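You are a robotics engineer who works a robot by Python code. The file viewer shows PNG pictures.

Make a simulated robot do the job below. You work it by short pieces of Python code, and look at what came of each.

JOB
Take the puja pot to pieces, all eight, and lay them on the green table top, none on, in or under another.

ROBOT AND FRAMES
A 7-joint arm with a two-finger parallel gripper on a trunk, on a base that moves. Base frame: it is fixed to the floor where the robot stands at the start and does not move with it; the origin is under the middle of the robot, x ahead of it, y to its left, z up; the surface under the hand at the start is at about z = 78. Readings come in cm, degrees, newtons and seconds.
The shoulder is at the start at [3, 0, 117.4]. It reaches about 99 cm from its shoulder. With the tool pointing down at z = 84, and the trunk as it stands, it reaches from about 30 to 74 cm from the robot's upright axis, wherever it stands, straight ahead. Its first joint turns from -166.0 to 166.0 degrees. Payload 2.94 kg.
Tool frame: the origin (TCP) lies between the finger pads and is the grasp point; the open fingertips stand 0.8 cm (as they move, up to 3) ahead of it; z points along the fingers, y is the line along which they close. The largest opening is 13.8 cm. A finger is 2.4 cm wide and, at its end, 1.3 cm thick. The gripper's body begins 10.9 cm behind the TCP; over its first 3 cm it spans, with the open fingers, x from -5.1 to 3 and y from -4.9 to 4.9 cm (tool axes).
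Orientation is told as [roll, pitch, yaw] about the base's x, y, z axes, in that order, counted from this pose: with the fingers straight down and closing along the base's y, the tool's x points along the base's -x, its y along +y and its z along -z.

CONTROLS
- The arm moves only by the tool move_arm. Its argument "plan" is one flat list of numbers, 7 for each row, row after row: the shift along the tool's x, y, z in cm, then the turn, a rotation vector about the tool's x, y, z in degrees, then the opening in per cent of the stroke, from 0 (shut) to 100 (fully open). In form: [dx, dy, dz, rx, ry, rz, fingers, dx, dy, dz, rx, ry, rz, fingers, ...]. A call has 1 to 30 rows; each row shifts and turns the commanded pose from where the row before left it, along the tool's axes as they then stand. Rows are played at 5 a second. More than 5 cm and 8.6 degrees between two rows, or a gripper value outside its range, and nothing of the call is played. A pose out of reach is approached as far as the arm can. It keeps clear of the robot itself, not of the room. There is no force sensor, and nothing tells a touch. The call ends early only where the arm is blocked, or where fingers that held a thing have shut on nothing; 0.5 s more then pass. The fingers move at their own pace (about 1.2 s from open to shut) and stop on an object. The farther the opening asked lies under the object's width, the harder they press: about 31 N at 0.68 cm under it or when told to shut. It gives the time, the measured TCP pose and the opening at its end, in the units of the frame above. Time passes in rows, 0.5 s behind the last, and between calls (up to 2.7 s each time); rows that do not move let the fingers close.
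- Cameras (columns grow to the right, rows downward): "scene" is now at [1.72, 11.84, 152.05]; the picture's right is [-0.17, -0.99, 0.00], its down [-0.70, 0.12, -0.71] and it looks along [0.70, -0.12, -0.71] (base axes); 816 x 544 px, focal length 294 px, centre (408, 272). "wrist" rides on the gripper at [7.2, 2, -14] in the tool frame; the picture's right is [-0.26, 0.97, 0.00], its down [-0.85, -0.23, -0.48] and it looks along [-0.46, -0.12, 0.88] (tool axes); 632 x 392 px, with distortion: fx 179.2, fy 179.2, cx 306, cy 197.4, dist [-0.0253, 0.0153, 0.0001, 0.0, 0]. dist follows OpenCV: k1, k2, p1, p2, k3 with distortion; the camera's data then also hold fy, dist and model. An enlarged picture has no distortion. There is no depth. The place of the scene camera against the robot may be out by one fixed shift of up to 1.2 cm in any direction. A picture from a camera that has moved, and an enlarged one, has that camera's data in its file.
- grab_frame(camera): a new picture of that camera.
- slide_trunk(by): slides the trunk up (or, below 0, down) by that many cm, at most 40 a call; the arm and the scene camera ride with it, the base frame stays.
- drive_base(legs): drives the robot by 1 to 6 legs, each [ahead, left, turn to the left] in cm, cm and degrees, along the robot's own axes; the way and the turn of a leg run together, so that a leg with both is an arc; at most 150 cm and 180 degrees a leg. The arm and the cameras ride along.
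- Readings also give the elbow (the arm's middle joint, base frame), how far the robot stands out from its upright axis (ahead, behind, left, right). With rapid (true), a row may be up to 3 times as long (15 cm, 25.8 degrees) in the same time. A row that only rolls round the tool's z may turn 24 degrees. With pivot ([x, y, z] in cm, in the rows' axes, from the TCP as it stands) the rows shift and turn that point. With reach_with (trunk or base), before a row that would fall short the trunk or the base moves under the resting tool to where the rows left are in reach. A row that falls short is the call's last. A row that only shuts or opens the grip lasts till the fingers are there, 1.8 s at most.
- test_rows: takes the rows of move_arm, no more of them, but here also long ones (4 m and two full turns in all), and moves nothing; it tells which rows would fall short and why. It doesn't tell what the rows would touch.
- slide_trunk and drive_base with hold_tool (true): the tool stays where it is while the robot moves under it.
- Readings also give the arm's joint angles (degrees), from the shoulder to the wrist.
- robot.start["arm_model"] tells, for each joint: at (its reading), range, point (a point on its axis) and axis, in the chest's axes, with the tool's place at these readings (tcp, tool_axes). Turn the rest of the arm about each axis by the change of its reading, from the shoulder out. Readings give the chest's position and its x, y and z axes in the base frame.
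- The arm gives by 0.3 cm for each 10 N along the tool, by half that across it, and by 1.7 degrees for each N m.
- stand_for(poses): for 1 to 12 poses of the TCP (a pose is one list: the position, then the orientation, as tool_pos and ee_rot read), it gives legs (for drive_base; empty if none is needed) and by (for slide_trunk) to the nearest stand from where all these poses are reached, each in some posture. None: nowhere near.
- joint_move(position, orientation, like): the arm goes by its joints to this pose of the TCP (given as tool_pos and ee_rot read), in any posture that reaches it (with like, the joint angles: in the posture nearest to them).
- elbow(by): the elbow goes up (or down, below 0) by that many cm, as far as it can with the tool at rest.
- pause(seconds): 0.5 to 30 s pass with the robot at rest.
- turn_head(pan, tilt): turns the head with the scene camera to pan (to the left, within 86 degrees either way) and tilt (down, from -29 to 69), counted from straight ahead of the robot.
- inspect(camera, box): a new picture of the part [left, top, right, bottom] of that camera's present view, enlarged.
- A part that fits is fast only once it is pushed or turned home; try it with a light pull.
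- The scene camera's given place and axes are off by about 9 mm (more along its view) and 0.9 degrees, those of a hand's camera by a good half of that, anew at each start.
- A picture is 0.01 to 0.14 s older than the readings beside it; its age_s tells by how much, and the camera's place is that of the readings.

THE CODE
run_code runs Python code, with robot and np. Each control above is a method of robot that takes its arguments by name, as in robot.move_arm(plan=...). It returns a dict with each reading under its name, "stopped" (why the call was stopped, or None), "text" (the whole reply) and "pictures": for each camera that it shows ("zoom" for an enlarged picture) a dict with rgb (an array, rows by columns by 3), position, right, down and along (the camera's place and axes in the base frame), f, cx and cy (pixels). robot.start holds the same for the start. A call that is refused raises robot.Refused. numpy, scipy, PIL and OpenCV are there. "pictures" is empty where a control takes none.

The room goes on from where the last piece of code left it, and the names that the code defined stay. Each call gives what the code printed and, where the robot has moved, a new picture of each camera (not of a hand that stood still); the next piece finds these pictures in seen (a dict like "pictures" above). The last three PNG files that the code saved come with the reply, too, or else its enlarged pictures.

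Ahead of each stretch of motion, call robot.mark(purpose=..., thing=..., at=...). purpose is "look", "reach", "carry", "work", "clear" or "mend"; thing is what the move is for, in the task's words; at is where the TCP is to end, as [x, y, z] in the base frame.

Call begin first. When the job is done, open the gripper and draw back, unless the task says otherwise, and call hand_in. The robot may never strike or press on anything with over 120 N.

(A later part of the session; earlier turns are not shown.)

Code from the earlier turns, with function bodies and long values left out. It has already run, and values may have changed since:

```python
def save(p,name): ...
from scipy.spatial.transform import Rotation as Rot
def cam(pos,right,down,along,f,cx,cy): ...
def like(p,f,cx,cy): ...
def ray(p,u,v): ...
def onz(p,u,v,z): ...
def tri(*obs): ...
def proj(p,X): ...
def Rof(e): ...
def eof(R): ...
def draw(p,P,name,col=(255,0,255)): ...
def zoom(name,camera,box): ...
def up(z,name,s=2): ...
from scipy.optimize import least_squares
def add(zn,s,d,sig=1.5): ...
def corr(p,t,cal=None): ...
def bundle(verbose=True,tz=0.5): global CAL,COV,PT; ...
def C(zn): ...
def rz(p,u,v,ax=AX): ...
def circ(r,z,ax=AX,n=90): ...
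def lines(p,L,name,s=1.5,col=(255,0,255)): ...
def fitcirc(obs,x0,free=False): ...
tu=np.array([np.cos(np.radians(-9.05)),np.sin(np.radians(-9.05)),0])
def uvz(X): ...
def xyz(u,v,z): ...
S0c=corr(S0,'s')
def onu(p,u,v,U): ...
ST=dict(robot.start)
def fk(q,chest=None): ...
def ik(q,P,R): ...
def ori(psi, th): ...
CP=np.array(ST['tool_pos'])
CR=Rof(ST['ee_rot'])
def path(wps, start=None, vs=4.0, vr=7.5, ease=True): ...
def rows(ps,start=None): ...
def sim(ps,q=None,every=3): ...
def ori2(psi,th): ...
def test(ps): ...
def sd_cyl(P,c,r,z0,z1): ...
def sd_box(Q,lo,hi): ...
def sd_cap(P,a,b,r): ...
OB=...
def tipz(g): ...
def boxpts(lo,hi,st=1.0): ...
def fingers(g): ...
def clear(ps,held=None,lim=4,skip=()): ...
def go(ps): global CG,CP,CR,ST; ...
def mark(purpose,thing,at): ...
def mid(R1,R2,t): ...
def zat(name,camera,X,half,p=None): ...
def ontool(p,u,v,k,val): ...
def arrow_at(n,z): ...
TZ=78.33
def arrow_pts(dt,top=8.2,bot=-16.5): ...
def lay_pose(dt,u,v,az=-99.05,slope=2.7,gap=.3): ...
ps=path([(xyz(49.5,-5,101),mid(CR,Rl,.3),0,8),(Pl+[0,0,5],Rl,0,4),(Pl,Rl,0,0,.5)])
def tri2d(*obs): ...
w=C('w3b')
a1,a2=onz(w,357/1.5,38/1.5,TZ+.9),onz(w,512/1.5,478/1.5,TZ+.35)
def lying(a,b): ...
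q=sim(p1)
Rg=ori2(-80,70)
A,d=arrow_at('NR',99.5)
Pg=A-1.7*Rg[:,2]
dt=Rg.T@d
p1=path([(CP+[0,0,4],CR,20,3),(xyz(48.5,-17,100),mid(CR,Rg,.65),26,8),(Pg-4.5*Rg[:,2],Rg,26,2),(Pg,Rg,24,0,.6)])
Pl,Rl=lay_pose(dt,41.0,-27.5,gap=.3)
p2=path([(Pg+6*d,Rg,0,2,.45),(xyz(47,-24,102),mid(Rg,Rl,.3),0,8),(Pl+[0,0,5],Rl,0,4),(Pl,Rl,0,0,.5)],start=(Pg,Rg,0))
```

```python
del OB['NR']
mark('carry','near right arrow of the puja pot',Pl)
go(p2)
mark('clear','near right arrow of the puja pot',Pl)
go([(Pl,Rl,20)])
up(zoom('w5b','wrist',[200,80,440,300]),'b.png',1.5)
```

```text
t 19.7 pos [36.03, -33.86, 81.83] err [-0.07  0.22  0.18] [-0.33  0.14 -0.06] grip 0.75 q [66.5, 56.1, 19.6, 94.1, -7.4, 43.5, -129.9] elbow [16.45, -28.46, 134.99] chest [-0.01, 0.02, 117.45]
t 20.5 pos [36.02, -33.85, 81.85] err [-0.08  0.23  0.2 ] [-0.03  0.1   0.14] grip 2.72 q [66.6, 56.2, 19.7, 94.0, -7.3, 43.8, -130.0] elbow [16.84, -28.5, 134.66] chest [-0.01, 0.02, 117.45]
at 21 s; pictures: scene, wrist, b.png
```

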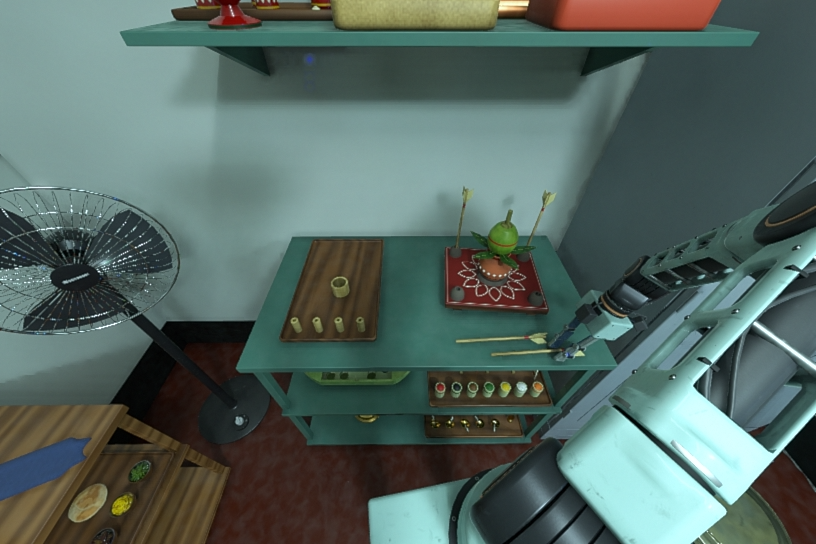

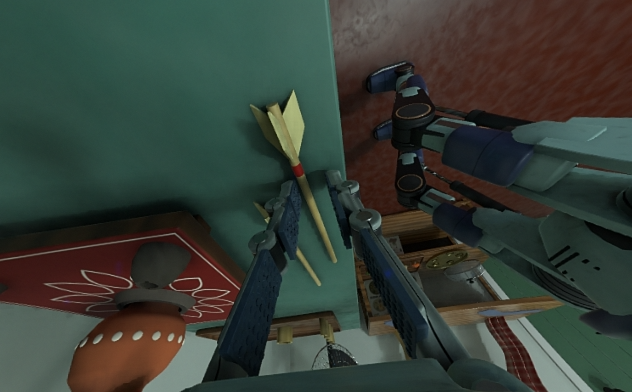

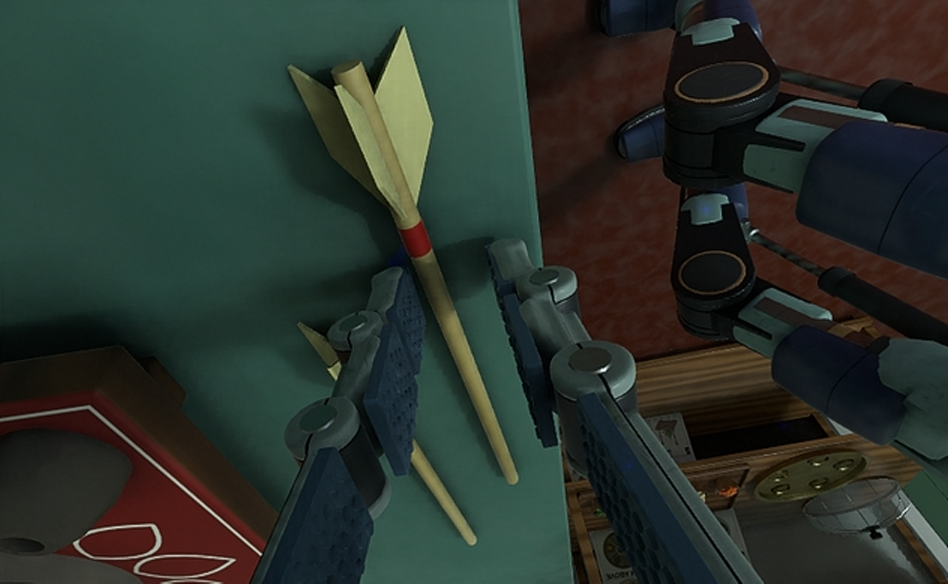

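```python
w=C('w5b');b1,b2=onz(w,347/1.5,67/1.5,TZ+.9),onz(w,512/1.5,482/1.5,TZ+.35);print(uvz(b1),uvz(b2));OB['a2']=lying(b1,b2)
st_,wt_,sb,wb=C('s0top'),C('w0top'),C('s0board'),C('w0board')
print('band',fitcirc([(st_,u/1.5,v/1.5) for u,v in[(352,515),(400,568),(500,598),(570,588),(610,562)]]+[(wt_,u/2,v/2) for u,v in [(497,220),(540,175),(630,150),(700,172),(738,210)]]+[(C('w1e'),u/2,v/2) for u,v in[(300,90),(400,112),(510,97)]],[4,98,64,-25],True))
print('dots',fitcirc([(sb,u/1.5,v/1.5) for u,v in[(455,321),(486,353),(530,379),(582,396),(635,399),(682,389)]]+[(wb,u/2,v/2) for u,v in [(508,446),(608,399),(667,398),(721,414),(765,444)]]+[(C('w1e'),u/2,v/2) for u,v in[(548,639),(633,643),(871,528)]],[5,87,64,-25],True))
AX=np.array([63.63,-25.22])
print('rim',fitcirc([(sb,u/1.5,v/1.5) for u,v in[(523,155),(590,225),(625,234),(715,220),(731,200)]]+[(wb,u/2,v/2) for u,v in [(545,620),(565,600),(675,573),(715,583)]],[4,92]))
sil=[(C('w1e'),u/2,v/2) for u,v in[(259,2),(273,60),(312,155),(360,218),(420,262),(520,286),(740,170),(768,85),(776,5)]]+[(C('w1a'),u/2,v/2) for u,v in[(376,550),(381,500),(400,462),(618,580),(605,515),(585,478)]]+[(C('w4a'),u/1.5,v/1.5) for u,v in[(5,472),(90,461),(160,476),(200,505),(225,550)]]+[(st_,u/1.5,v/1.5) for u,v in [(340,545),(621,500),(420,398),(590,415),(480,677)]]
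for z in np.arange(93,103,.5): print(z,round(min(np.linalg.norm(onz(p,u,v,z)[:2]-AX) for p,u,v in sil),2),end=' | ')
up(zoom('w5c','wrist',[30,230,260,392]),'a.png',1.5)
```

```text
[ 41.98 -35.13  79.23] [ 40.82 -10.14  78.68]
band (array([  4.06,  97.83,  63.72, -25.26]), np.float64(0.08183961677371077))
dots (array([  5.05,  87.08,  63.63, -25.24]), np.float64(0.030905880304593403))
rim (array([ 3.38, 92.82]), np.float64(0.06792050045533271))
93.0 2.08 | 93.5 2.64 | 94.0 3.22 | 94.5 3.54 | 95.0 3.74 | 95.5 3.97 | 96.0 4.0 | 96.5 4.09 | 97.0 4.31 | 97.5 4.19 | 98.0 4.11 | 98.5 4.03 | 99.0 3.93 | 99.5 3.69 | 100.0 3.62 | 100.5 3.18 | 101.0 2.86 | 101.5 2.4 | 102.0 1.88 | 102.5 2.2 |
at 21 s; pictures: a.png
```

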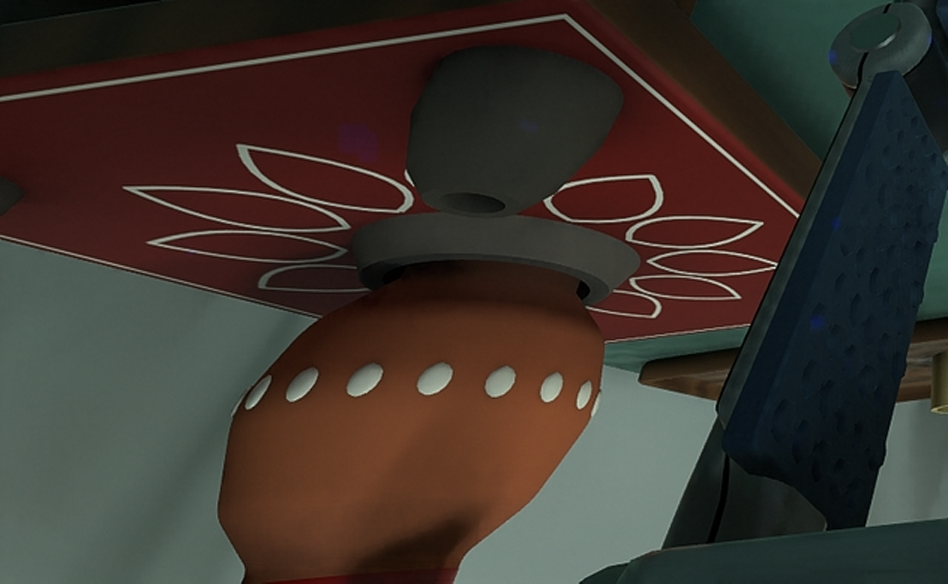

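```python
CX=np.array([63.7,-25.25])
OB['coconut']=lambda P:np.minimum(sd_cap(P,np.r_[CX,96.5],np.r_[CX,98.0],4.1),sd_cyl(P,CX,.8,100,106.7))
def leafsd(P):
    r=np.linalg.norm(P[:,:2]-AX,axis=1);rc=np.clip(r,0,10.4);return np.hypot(r-rc,P[:,2]-(92.3+rc*.25))-.3
OB['leaves']=leafsd
Rg=ori(-9,22);Gc=np.r_[CX,97.2];Pg=Gc-0.8*Rg[:,2]
p1=path([(CP+[0,0,5],CR,20,3),(xyz(52,-19,103),mid(CR,Rg,.72),70,10),(Pg-5*Rg[:,2],Rg,80,3),(Pg,Rg,76,0,.6)]);clear(p1);q=sim(p1);test(p1)
Rl=ori(-5,22);Pl=xyz(80,10.5,TZ+4.6)-.8*Rl[:,2]
p2=path([(Pg+[0,0,6],Rg,0,3,.6),(xyz(65,6,102),mid(Rg,Rl,.5),0,8),(Pl+[0,0,4],Rl,0,3),(Pl,Rl,0,0,.5)],start=(Pg,Rg,0));sim(p2,q);test(p1+p2)
```

```text
rows 16 clear: {('fing', 'table'): (2.3, 0), ('fing', 'a1'): (1.3, 0), ('fing', 'a2'): (1.3, 0), ('fing', 'coconut'): (1.1, 15), ('body', 'coconut'): (2.6, 15), ('fing', 'pot'): (2.8, 15), ('fing', 'leaves'): (1.6, 15)}
0 [  67.   54.   20.   95.   -7.   45. -130.] tcp [ 41. -28.  84.] elb [ 20. -25. 136.] wr [ 41. -36. 110.] 
3 [  66.   43.   21.  100.    3.   45. -115.] tcp [ 44. -25.  91.] elb [ 19. -21. 142.] wr [ 41. -33. 117.] 
6 [ 61.  34.  20. 104.  12.  41. -95.] tcp [ 48. -22.  97.] elb [ 18. -17. 145.] wr [ 42. -29. 123.] 
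9 [ 51.  28.  15. 105.  16.  37. -68.] tcp [ 53. -19. 101.] elb [ 18. -12. 148.] wr [ 44. -23. 127.] 
12 [ 30.  32.   3.  95.  12.  34. -33.] tcp [ 62. -16. 103.] elb [ 24.  -7. 146.] wr [ 52. -16. 128.] 
15 [ 25.  41.   0.  88.  11.  31. -25.] tcp [ 67. -15.  98.] elb [ 28.  -7. 142.] wr [ 56. -15. 123.] 
test(x1): every row is in reach
0 [ 25.  40.   0.  87.  11.  32. -25.] tcp [ 67. -15.  99.] elb [ 28.  -7. 143.] wr [ 56. -15. 124.] 
3 [ 18.  34.  -2.  90.   9.  35. -18.] tcp [ 66.  -9. 103.] elb [ 26.  -3. 145.] wr [ 56.  -9. 129.] 
6 [ 3. 34. -5. 94.  6. 31. -4.] tcp [ 66.   3. 102.] elb [ 26.   2. 145.] wr [ 56.   2. 127.] 
9 [-1. 50. -6. 77.  5. 31.  1.] tcp [72.  8. 95.] elb [ 32.   6. 138.] wr [ 62.   8. 120.] 
12 [-1. 70. -5. 50.  5. 38.  2.] tcp [80. 10. 87.] elb [ 37.   6. 126.] wr [ 69.  10. 112.] 
14 [-1. 74. -5. 47.  5. 37.  2.] tcp [80. 10. 84.] elb [ 38.   6. 124.] wr [ 70.  10. 109.] 
test(x2): every row is in reach
at 21 s; pictures: scene, wrist
```

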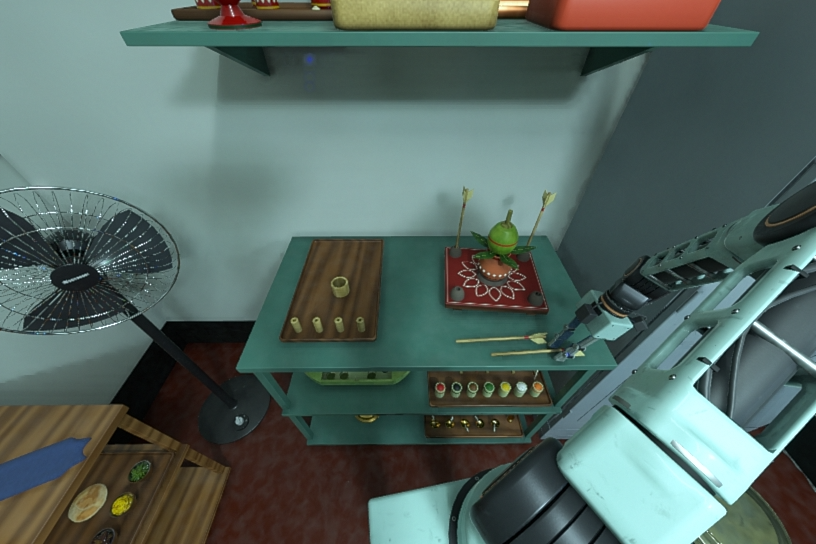

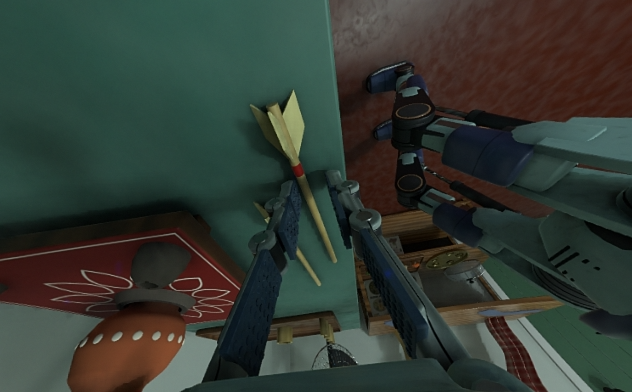

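```python
mark('reach','coconut of the puja pot',Pg)
go(p1)
up(zoom('w6a','wrist',[150,80,480,300]),'a.png',1.5)
up(zat('s6','scene',Gc,68),'b.png',1.2)
```

```text
t 24.3 pos [63.36, -25.15, 97.94] err [-0.04  0.05 -0.  ] [-0.09  0.01  0.26] grip 10.43 q [25.5, 40.9, 0.6, 87.9, 11.0, 30.4, -24.9] elbow [26.54, -11.13, 142.43] chest [-0.02, 0.03, 117.45]
at 24 s; pictures: scene, wrist, a.png, b.png
```

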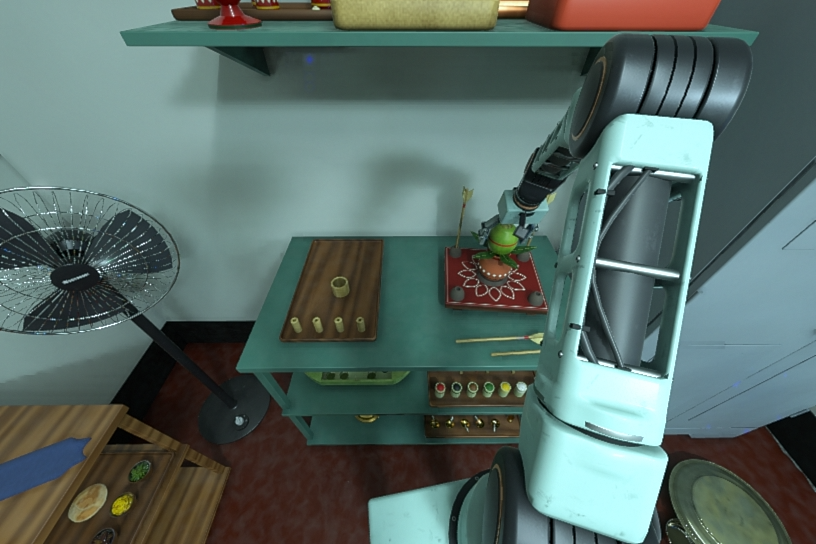

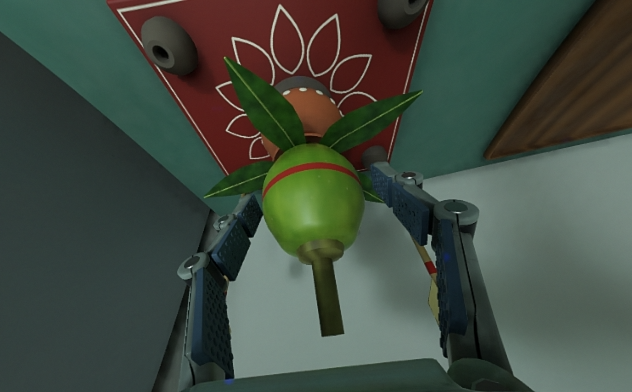

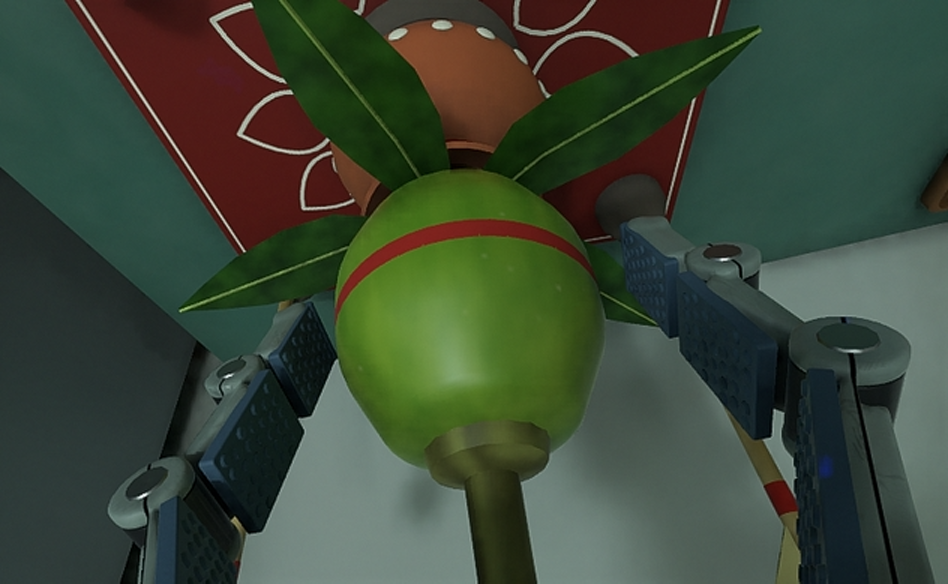

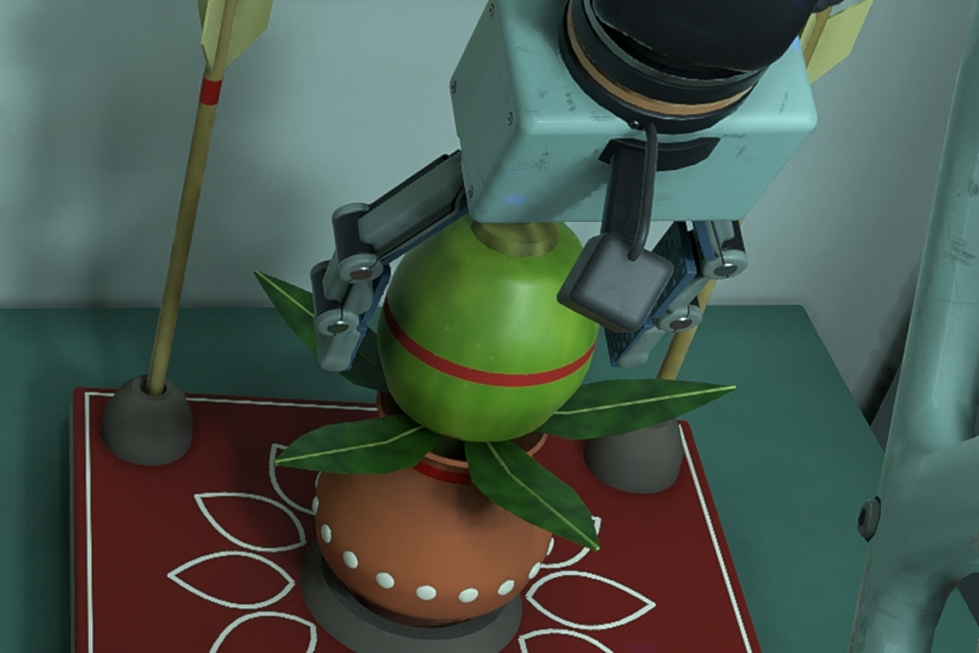

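```python
go([(Pg,Rg,62),(Pg,Rg,50)])
assert 7.3<ST['grip_width']<8.8
mark('carry','coconut of the puja pot',Pl)
go(path([(Pg+[0,0,6],Rg,50)],vs=2))
up(zoom('w7a','wrist',[150,80,480,300]),'a.png',1.5)
up(zat('s7','scene',Gc,50),'b.png',1.5)
```

```text
t 25.2 pos [63.41, -25.21, 97.95] err [ 0.01 -0.01  0.01] [-0.09  0.01  0.26] grip 8.24 q [25.6, 40.9, 0.7, 87.9, 11.1, 30.4, -25.0] elbow [26.44, -11.43, 142.52] chest [-0.02, 0.02, 117.45]
t 26.7 pos [63.51, -25.1, 103.91] err [ 0.11  0.1  -0.03] [-0.08  0.11  0.16] grip 8.24 q [24.8, 36.1, -0.4, 85.4, 10.1, 37.7, -23.3] elbow [24.87, -9.94, 144.19] chest [0.03, 0.01, 117.45]
at 27 s; pictures: scene, wrist, a.png, b.png
```

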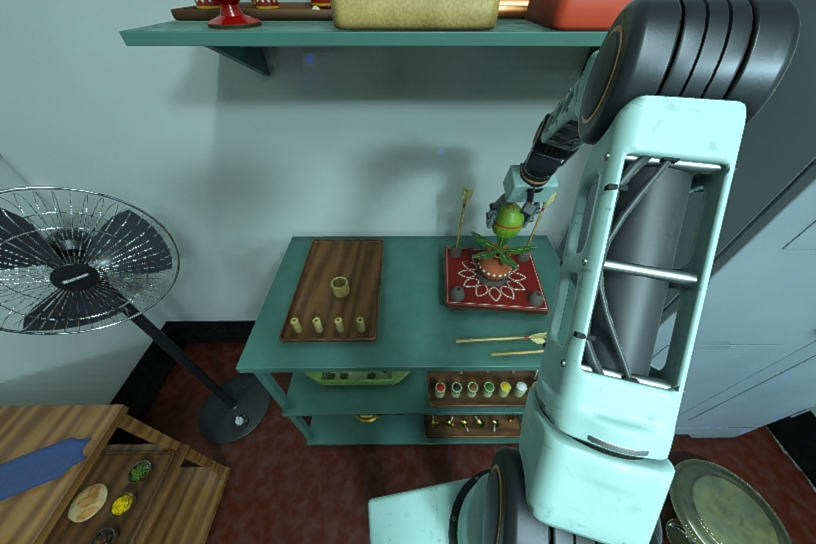

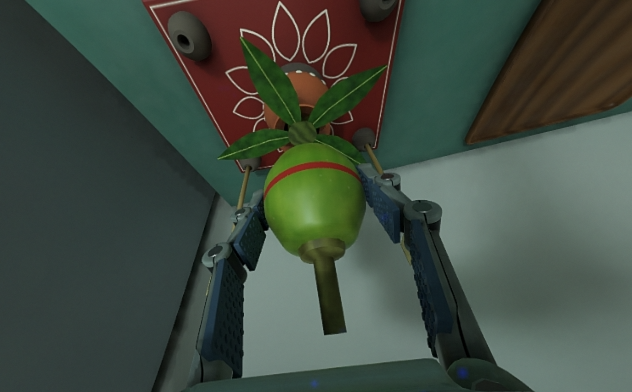

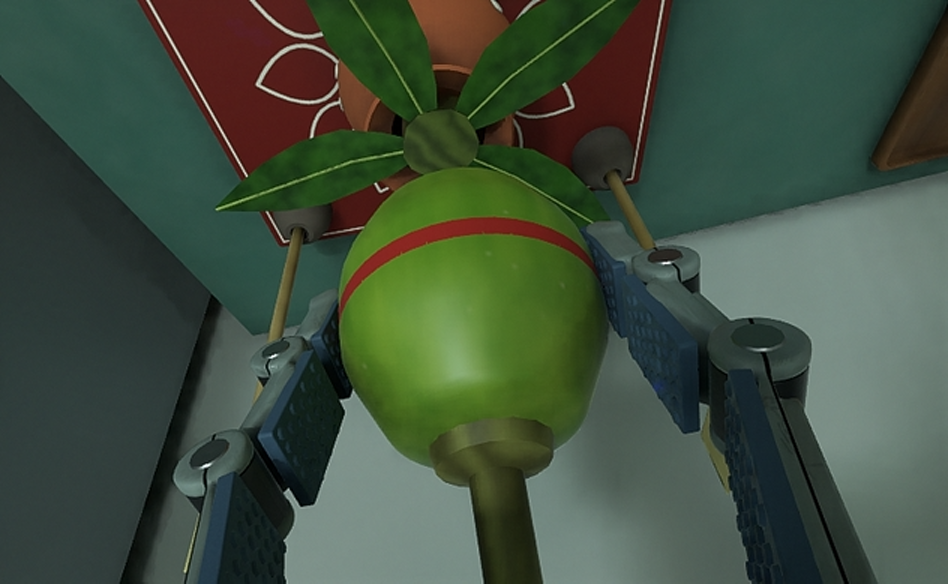

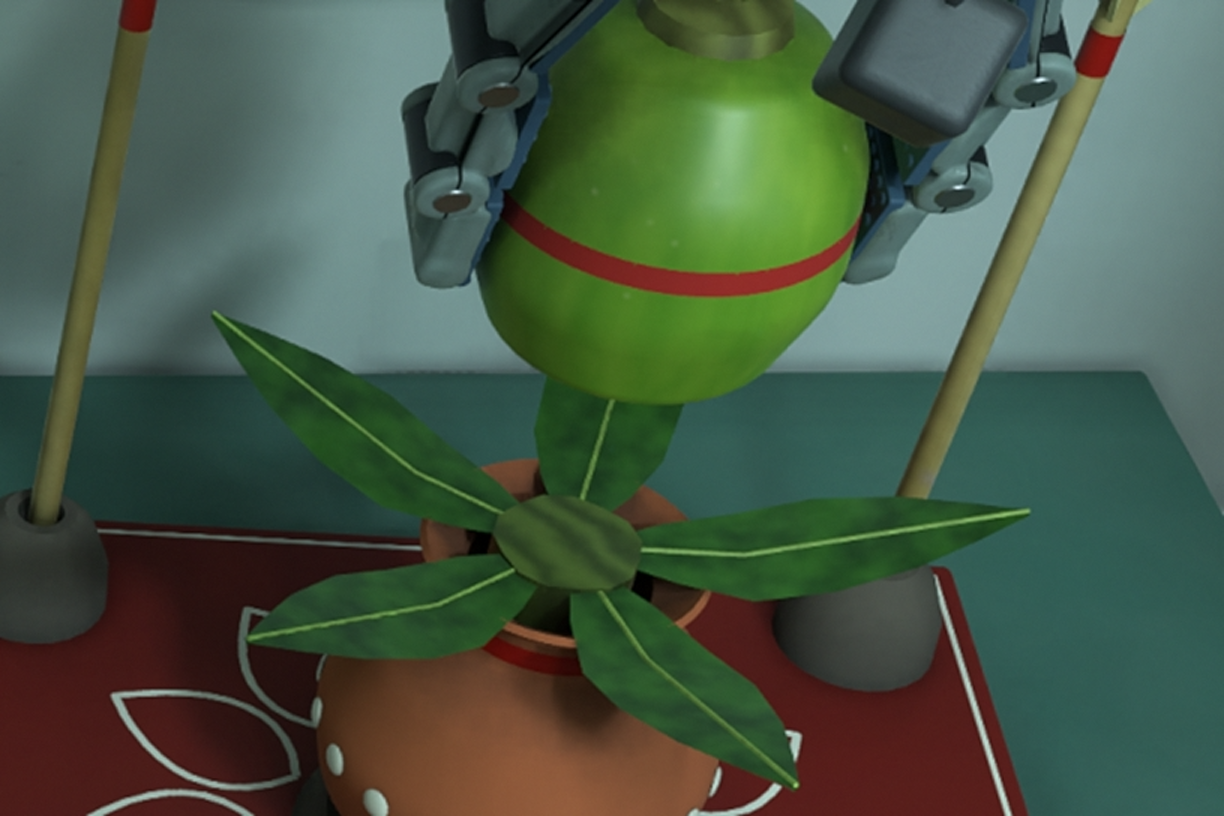

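```python
s7,w7=C('s7'),C('w7a')
print('hub',fitcirc([(s7,u/1.5,v/1.5) for u,v in[(494,535),(545,494),(600,503),(641,545),(615,587),(560,588),(515,568)]]+[(w7,u/1.5,v/1.5) for u,v in[(403,140),(440,109),(478,140),(415,169),(468,119)]],[2,93,64,-25],True))
print('leafC',tri((s7,1030/1.5,512/1.5),(w7,216/1.5,209/1.5),(C('w6a'),179/1.5,311/1.5)))
print('leafE',tri((s7,213/1.5,313/1.5),(C('w1e'),16/2,401/2)))
print('leafD',tri((C('w0top'),514/2,372/2),(C('w1e'),227/2,8/2)))
print('kinkC',tri((s7,745/1.5,555/1.5),(w7,362/1.5,164/1.5)),'kinkB',tri((s7,646/1.5,660/1.5),(w7,405/1.5,83/1.5)),'kinkA',tri((s7,440/1.5,604/1.5),(w7,497/1.5,88/1.5)))
print('band',fitcirc([(s7,u/1.5,v/1.5) for u,v in[(510,213),(600,265),(710,285),(800,271),(850,238)]]+[(w7,u/1.5,v/1.5) for u,v in[(347,290),(400,243),(480,225),(550,235),(585,257)]],[4,104,64,-25],True))
del OB['coconut']
coc=np.vstack([circ(r,z,CX,16) for r,z in[(2,93.2),(3.5,94.5),(4.1,96.5),(4.1,98),(3.2,100.5),(1.6,102.3)]]);coc=(coc-Pg)@Rg
Pl=xyz(80,10.5,TZ+4.2)-.8*Rl[:,2]
p2=path([(xyz(64,6,102),mid(Rg,Rl,.5),50,8),(Pl+[0,0,4],Rl,50,3),(Pl,Rl,50,0,.5)]);clear(p2,coc)
```

```text
hub (array([  1.75,  93.13,  63.64, -25.18]), np.float64(0.08669094306007863))
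leafC (array([ 61.16, -35.35,  94.74]), [0.05, 0.08, 0.08])
leafE (array([ 71.64, -18.62,  94.81]), [0.01, 0.01])
leafD (array([ 72.39, -30.77,  94.82]), [0.02, 0.02])
kinkC (array([ 62.85, -29.14,  92.92]), [0.29, 0.29]) kinkB (array([ 60.61, -25.8 ,  92.11]), [0.38, 0.38]) kinkA (array([ 62.81, -21.89,  92.25]), [0.09, 0.09])
band (array([  4.12, 103.79,  63.79, -25.12]), np.float64(0.04818088944511345))
rows 14 clear: {('held', 'leaves'): (2.8, 3), ('held', 'table'): (0.2, 13), ('fing', 'table'): (2.1, 13)}
at 27 s; pictures: none, as the robot has not moved
```

```python
Pl=xyz(80,10.5,TZ+4.0)-.8*Rl[:,2]
p2=path([(xyz(64,6,103),mid(Rg,Rl,.5),50,8),(Pl+[0,0,4],Rl,50,3),(Pl,Rl,50,0,.4)]);clear(p2,coc)
mark('carry','coconut of the puja pot',Pl)
go(p2)
up(zoom('w8a','wrist',[150,80,480,300]),'a.png',1.5)
up(zat('s8','scene',Pl,50),'b.png',1.2)
up(zat('s8b','scene',np.r_[AX,92],40),'c.png',1.5)
```

```text
rows 14 clear: {('held', 'leaves'): (3.6, 3), ('held', 'table'): (0.0, 13), ('fing', 'table'): (1.9, 13)}
t 29.9 pos [80.36, -2.3, 83.04] err [ 0.   -0.11 -0.03] [ 0.11  0.19 -0.06] grip 8.24 q [-0.5, 74.7, -4.3, 46.7, 4.0, 36.8, 2.5] elbow [38.39, 0.12, 123.54] chest [0.02, 0.03, 117.45]
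at 30 s; pictures: scene, wrist, a.png, b.png, c.png
```

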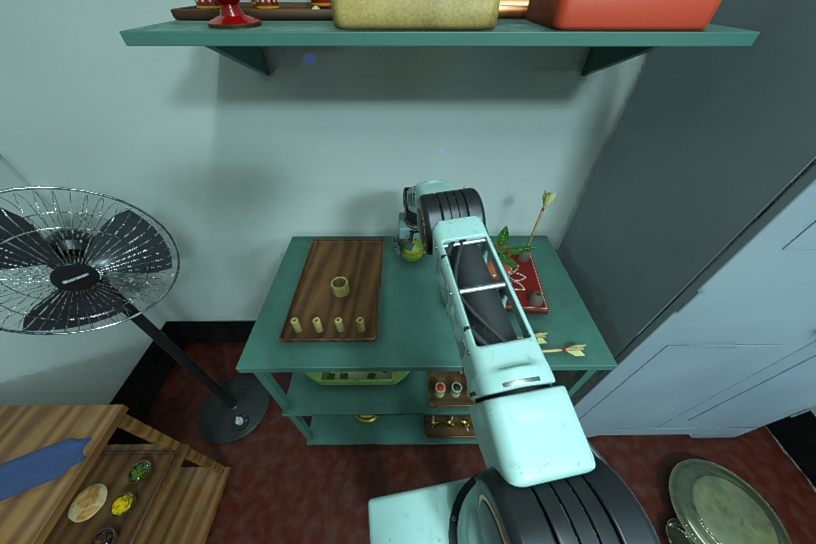

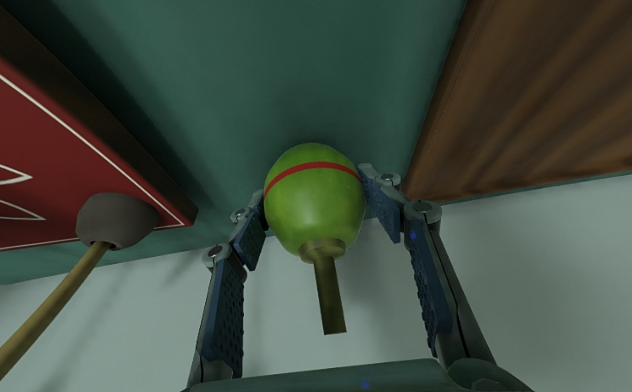

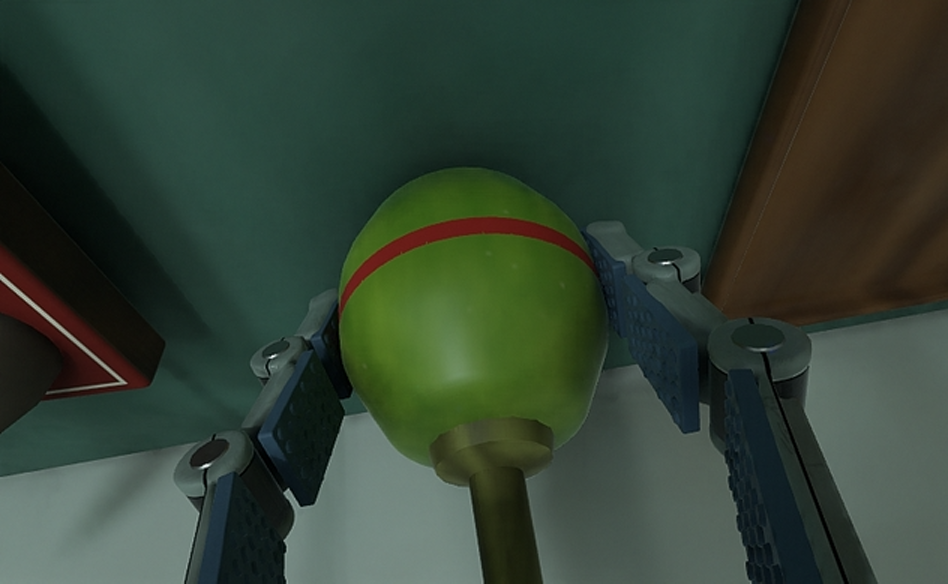

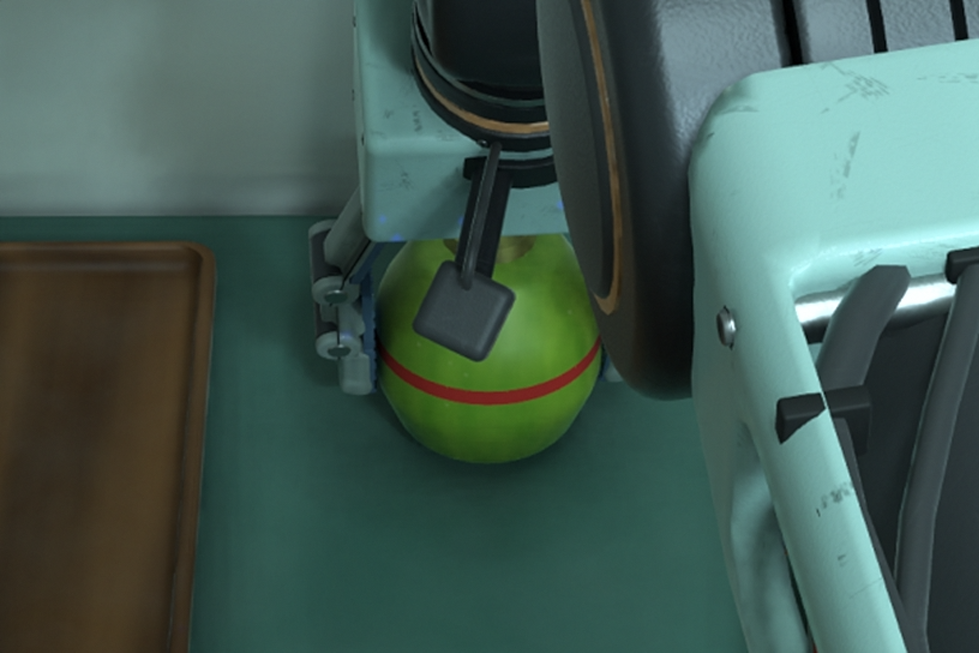

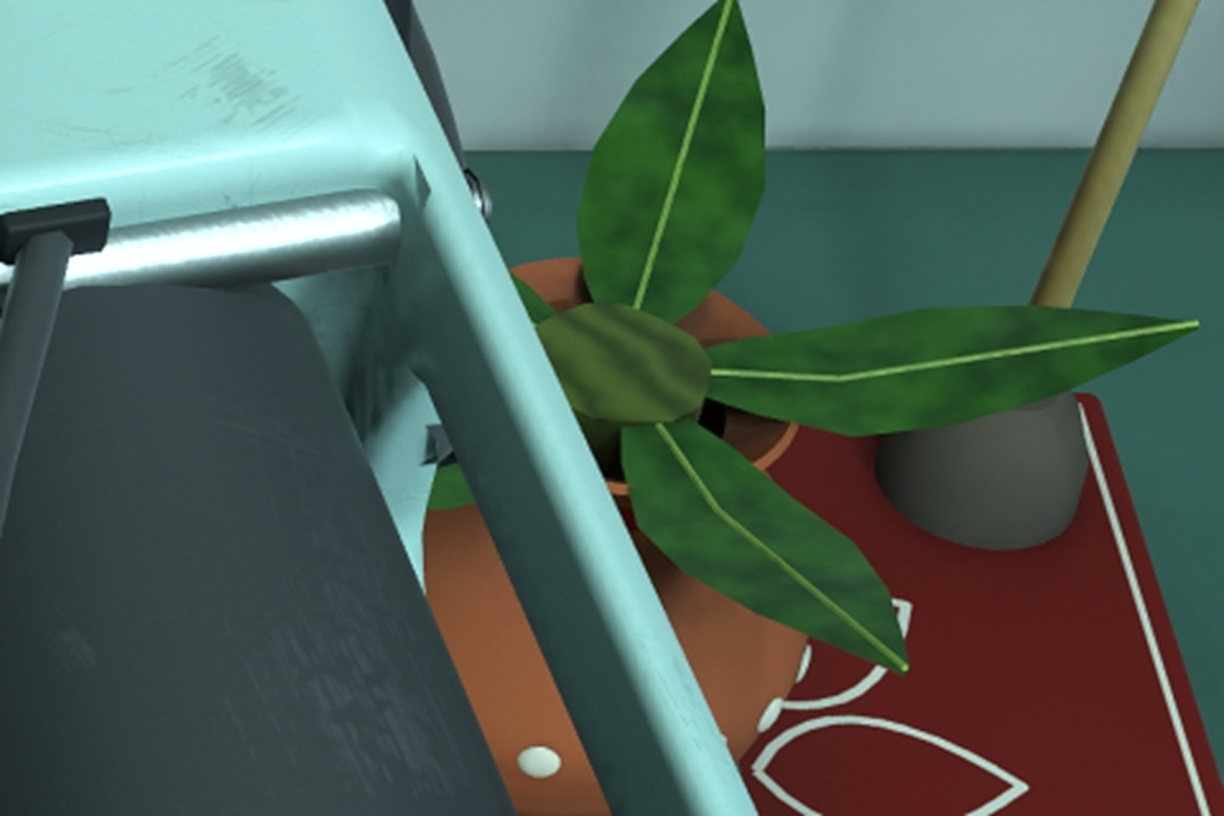

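```python
print('arrow1 tip',tri((C('w3b'),512/1.5,478/1.5),(C('w5b'),472/1.5,542/1.5)))
E=[('f',C('w3b'),686/1.5,5/1.5),('f',C('w3b'),634/1.5,440/1.5),('f',C('w5b'),519/1.5,5/1.5),('f',C('w5b'),569/1.5,560/1.5),('f',C('w1c'),641/2,770/2),('f',C('w2a'),1165/2,760/2),('f',C('w4a'),872/1.5,560/1.5),('f',C('s0tray'),600/1.5,673/1.5),('f',C('s0right'),400/1.5,742/1.5),
('r',C('w1c'),300/2,264/2),('r',C('w4a'),650/1.5,316/1.5),('r',C('w4a'),300/1.5,308/1.5),('r',C('w2a'),900/2,260/2),('r',C('w0right'),500/2,238/2),('r',C('w0right'),665/2,738/2),('r',C('s0right'),833/1.5,735/1.5),('r',C('s7'),1147/1.5,374/1.5),
('b',C('w8a'),10/1.5,475/1.5),('b',C('w8a'),940/1.5,311/1.5),('b',C('s8'),100/1.2,215/1.2),('b',C('s7'),800/1.5,371/1.5),('b',C('w0top'),400/2,318/2),('b',C('w1b'),5/2,530/2),('b',C('w7a'),800/1.5,196/1.5)]
def res(x):
    a=np.radians(x[4]);U=np.array([np.cos(a),np.sin(a),0]);V=np.array([-U[1],U[0],0])
    return [onz(p,u,v,x[0])@(V if k=='r' else U)-x[1+'frb'.index(k)] for k,p,u,v in E]
s=least_squares(res,[78,37.6,-42.3,92,-9],loss='soft_l1',f_scale=.2);print(s.x,s.fun)
up(zat('s8c','scene',b1,30),'a.png',1.2)
```

```text
arrow1 tip (array([44.2 , -8.29, 78.61]), [0.02, 0.02])
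[ 78.22  37.68 -42.45  92.09  -9.18] [ 0.04 -0.07 -0.11  0.16 -0.07  0.18 -0.12  0.05 -0.    0.   -0.19 -0.25
 -0.02  0.03  0.12  0.12  0.09 -0.39 -0.22  0.23  0.14  0.19  0.14 -1.37]
at 30 s; pictures: a.png
```

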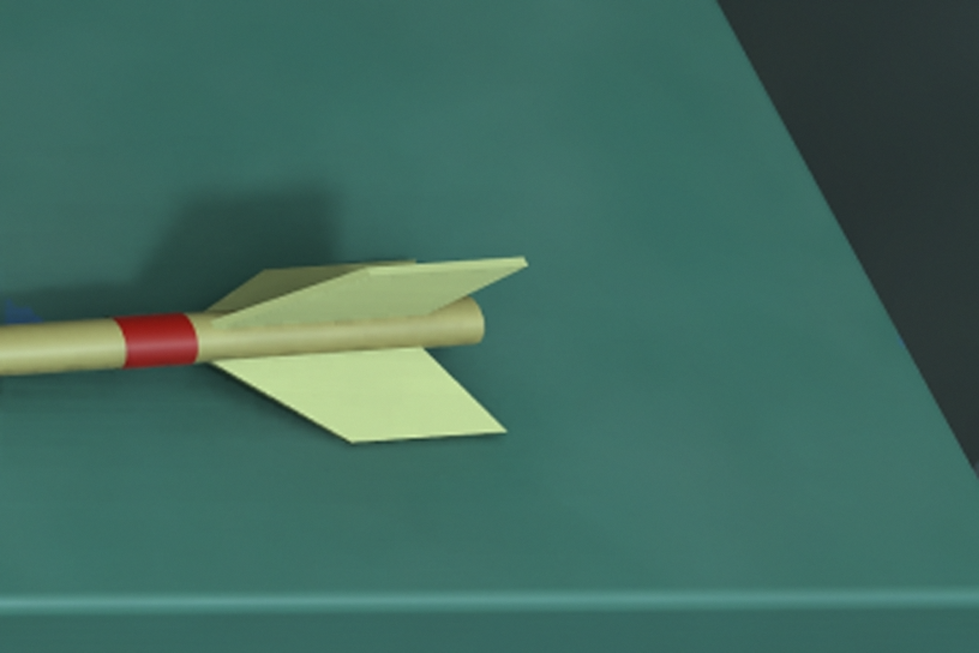

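```python
TZ=78.22
Pl=Pl-[0,0,.15]
mark('clear','coconut of the puja pot',Pl)
go([(Pl,Rl,50),(Pl,Rl,62),(Pl,Rl,76)])
up(zoom('w9a','wrist',[150,80,480,300]),'a.png',1.5)
```

```text
t 31.0 pos [80.34, -2.26, 82.84] err [-0.02 -0.07 -0.08] [0.1  0.09 0.04] grip 10.5 q [-0.6, 74.9, -4.3, 46.7, 4.0, 36.6, 2.5] elbow [38.74, 0.05, 123.38] chest [-0.01, 0.03, 117.45]
at 31 s; pictures: scene, wrist, a.png
```

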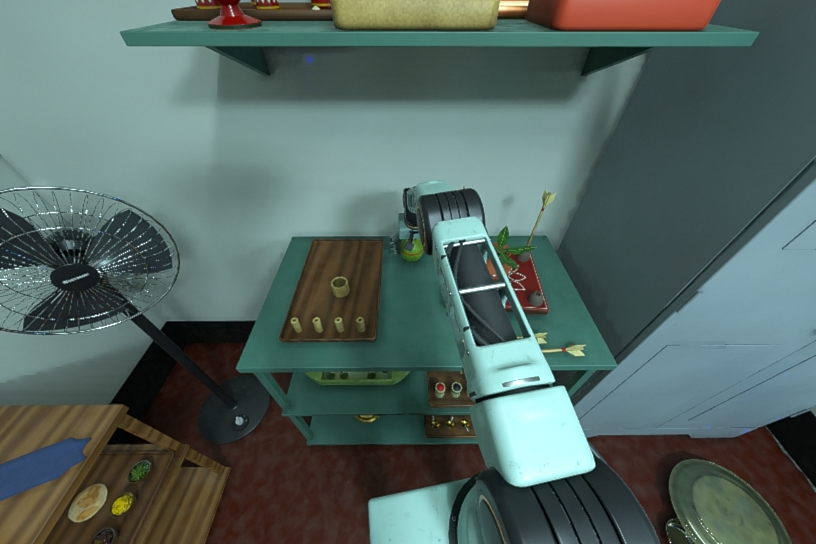

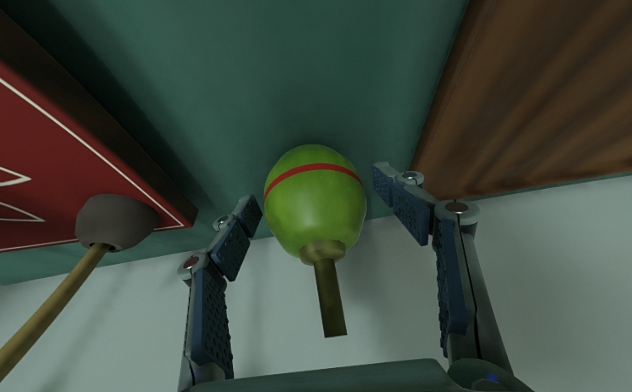

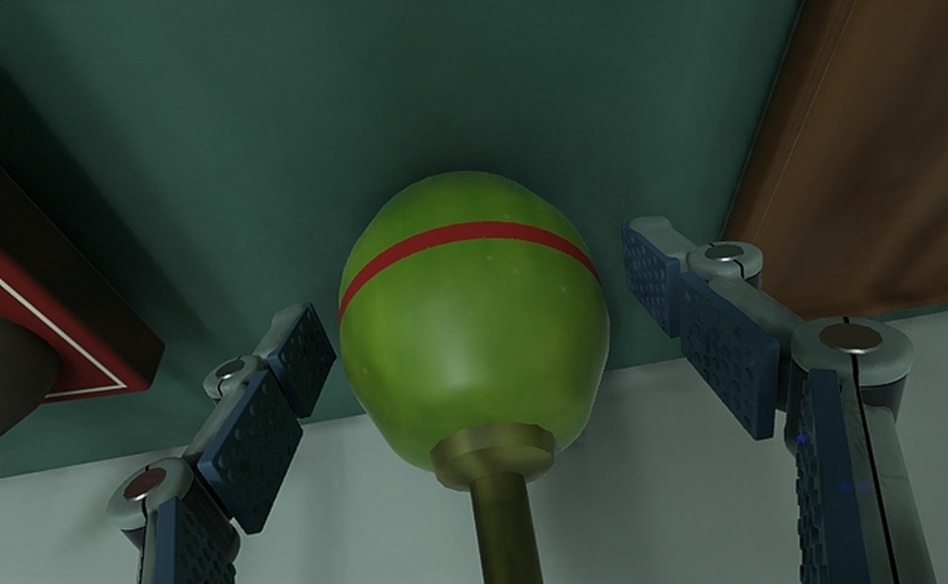

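```python
CC=(Pl+.8*Rl[:,2])[:2]
OB['coconut']=lambda P:np.minimum(sd_cap(P,np.r_[CC,81.6],np.r_[CC,83.1],4.1),sd_cyl(P,CC,.8,85,91.8))
OB['pot']=lambda P:np.minimum(sd_cap(P,np.r_[AX,86.8],np.r_[AX,87.0],5.1),sd_cyl(P,AX,3.5,88,92.9))
w6=C('w6a')
tipA=tri((s7,248/1.5,639/1.5),(w6,761/1.5,28/1.5),(C('w1e'),644/2,514/2));kA=tri((s7,440/1.5,604/1.5),(w6,545/1.5,151/1.5),(C('w1e'),615/2,340/2));print(tipA,kA)
tipA=tipA[0];kA=kA[0];azA=np.degrees(np.arctan2(*(tipA[:2]-AX)[::-1]));eA=np.array([np.cos(np.radians(azA)),np.sin(np.radians(azA)),0]);nA=np.cross([0,0,1],eA)
def onleaf(p,u,v):
    o,d=ray(p,u,v);X=o+d*((np.r_[AX,0]-o)@nA)/(d@nA);return round(float((X-np.r_[AX,0])@eA),2),round(float(X[2]),2)
print(azA,[onleaf(s7,u/1.5,v/1.5) for u,v in[(248,639),(345,622),(440,604),(514,571)]],[onleaf(w6,u/1.5,v/1.5) for u,v in[(761,28),(650,91),(545,151),(514,178)]])
sl=15.5;Rg=ori(azA-180,90-sl)@Rot.from_euler('z',-90,degrees=True).as_matrix();print(Rg)
Pg=tipA+Rg[:,2]*(4.4-2.75)
p1=path([(CP-6*CR[:,2]-2*tu,CR,76,4),(xyz(64,9,97),mid(CR,Rg,.45),45,10),(Pg-7*Rg[:,2],Rg,22,3),(Pg,Rg,20,0,.6)]);clear(p1);q=sim(p1);test(p1)
Rz=Rot.from_euler('z',12,degrees=True).as_matrix();Rl=Rz@Rg;hub=Rg.T@(np.r_[AX,93.13]-Pg)
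Pl=xyz(48.5,10.3,TZ+4)-Rl@hub
p2=path([(Pg+[0,0,7],Rg,0,2,.5),(Pl+[0,0,10],Rl,0,8),(Pl,Rl,0,0,.5)],start=(Pg,Rg,0));clear(p2,skip=['leaves']);sim(p2,q);test(p1+p2)
```

```text
(array([ 59.86, -15.56,  94.81]), [0.04, 0.06, 0.06]) (array([ 61.96, -21.26,  93.24]), [0.07, 0.05, 0.1])
111.3028762414535 [(10.31, 94.79), (7.22, 93.87), (4.07, 92.97), (1.72, 92.95)] [(10.34, 94.9), (7.7, 94.08), (4.3, 93.04), (2.96, 93.11)]
[[-0.93 -0.1   0.35]
 [-0.36  0.25 -0.9 ]
 [-0.   -0.96 -0.27]]
rows 16 clear: {('fing', 'coconut'): (1.1, 0), ('fing', 'leaves'): (0.9, 15), ('fing', 'pot'): (2.8, 15)}
0 [-1. 71. -4. 53.  4. 34.  2.] tcp [79. 10. 84.] elb [ 38.   6. 126.] wr [ 68.  10. 110.] 
3 [-16.  54. -18.  79.  -4.  30.  11.] tcp [71. 10. 92.] elb [ 31.  13. 136.] wr [ 61.  15. 116.] 
6 [-38.  52. -37.  91. -16.  32.  24.] tcp [65.  8. 96.] elb [ 25.  21. 137.] wr [ 54.  21. 117.] 
9 [-52.  62. -50.  98. -26.  33.  32.] tcp [61.  4. 97.] elb [ 21.  28. 132.] wr [ 49.  23. 112.] 
12 [-58.  79. -58. 102. -32.  31.  40.] tcp [60. -2. 96.] elb [ 20.  32. 123.] wr [ 47.  20. 104.] 
15 [-52.  84. -59. 100. -33.  26.  41.] tcp [62. -7. 94.] elb [ 23.  30. 120.] wr [ 49.  15. 102.] 
test(x1): every row is in reach
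rows 17 clear: {('fing', 'pot'): (3.0, 0), ('fing', 'table'): (2.8, 16), ('fing', 'tray'): (3.4, 16), ('body', 'table'): (3.4, 16)}
0 [-52.  82. -60. 100. -34.  26.  40.] tcp [62. -7. 95.] elb [ 23.  30. 121.] wr [ 49.  15. 103.] 
3 [-55.  75. -63. 105. -36.  27.  37.] tcp [ 62.  -6. 101.] elb [ 21.  31. 125.] wr [ 48.  16. 108.] 
6 [-71.  76. -59. 113. -33.  30.  42.] tcp [54.  2. 98.] elb [ 12.  35. 125.] wr [ 39.  24. 105.] 
9 [-84.  75. -53. 115. -29.  38.  46.] tcp [47. 11. 95.] elb [  4.  36. 125.] wr [ 31.  31. 103.] 
12 [-90.  79. -47. 110. -25.  44.  49.] tcp [43. 17. 90.] elb [  0.  36. 122.] wr [25. 36. 98.] 
15 [-88.  86. -43. 104. -22.  45.  52.] tcp [43. 17. 84.] elb [  1.  37. 117.] wr [25. 36. 92.] 
16 [-87.  87. -42. 103. -22.  45.  53.] tcp [43. 17. 83.] elb [  1.  37. 117.] wr [25. 36. 91.] 
test(x2): every row is in reach
at 31 s; pictures: scene, wrist
```

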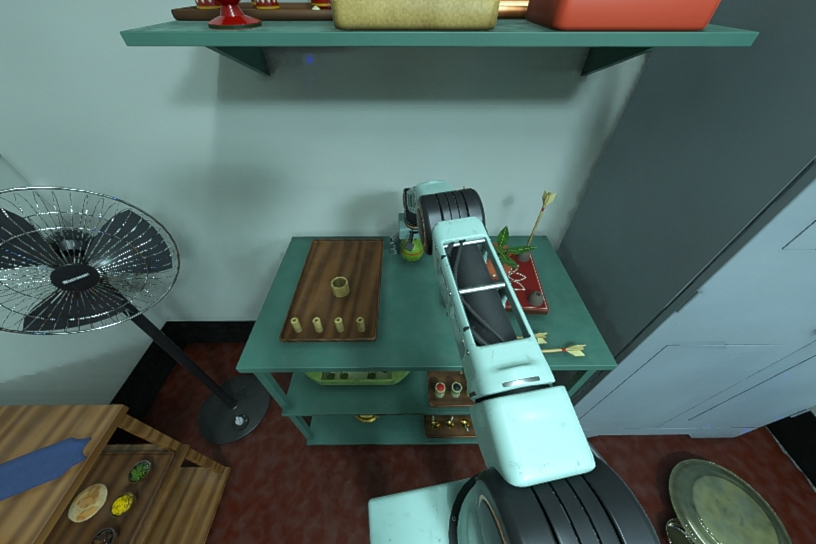

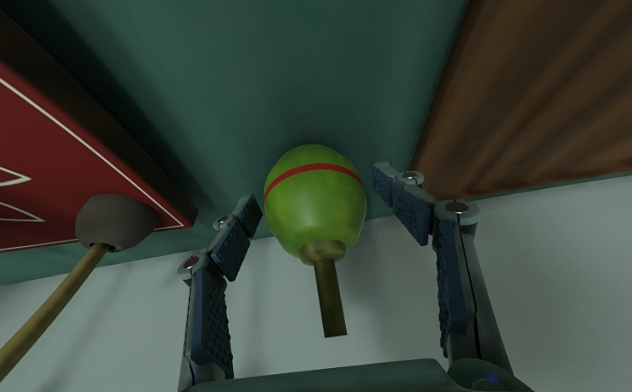

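```python
sl=16.3;Rg=ori(azA-180,90-sl)@Rot.from_euler('z',-90,degrees=True).as_matrix()
Pg=tipA+Rg[:,2]*(4.6-2.75)-[0,0,.05]
p1=path([(CP-6*CR[:,2]-2*tu,CR,76,4),(xyz(64,9,97),mid(CR,Rg,.45),45,10),(Pg-7*Rg[:,2],Rg,20,3),(Pg,Rg,15,0,.6)]);clear(p1)
mark('reach','leaf sprig of the puja pot',Pg)
go(p1)
up(zoom('w10a','wrist',[200,110,420,290]),'a.png',2)
up(zat('s10','scene',Pg,60),'b.png',1.2)
```

```text
rows 16 clear: {('fing', 'coconut'): (1.1, 0), ('fing', 'leaves'): (0.4, 15), ('fing', 'pot'): (2.6, 15)}
t 34.6 pos [60.6, -17.03, 94.2] err [ 0.09  0.19 -0.04] [ 0.28  0.11 -0.  ] grip 2.03 q [-51.6, 83.2, -59.6, 99.5, -31.2, 25.6, 38.5] elbow [27.74, 26.11, 120.13] chest [0.01, -0.02, 117.32]
at 35 s; pictures: scene, wrist, a.png, b.png
```

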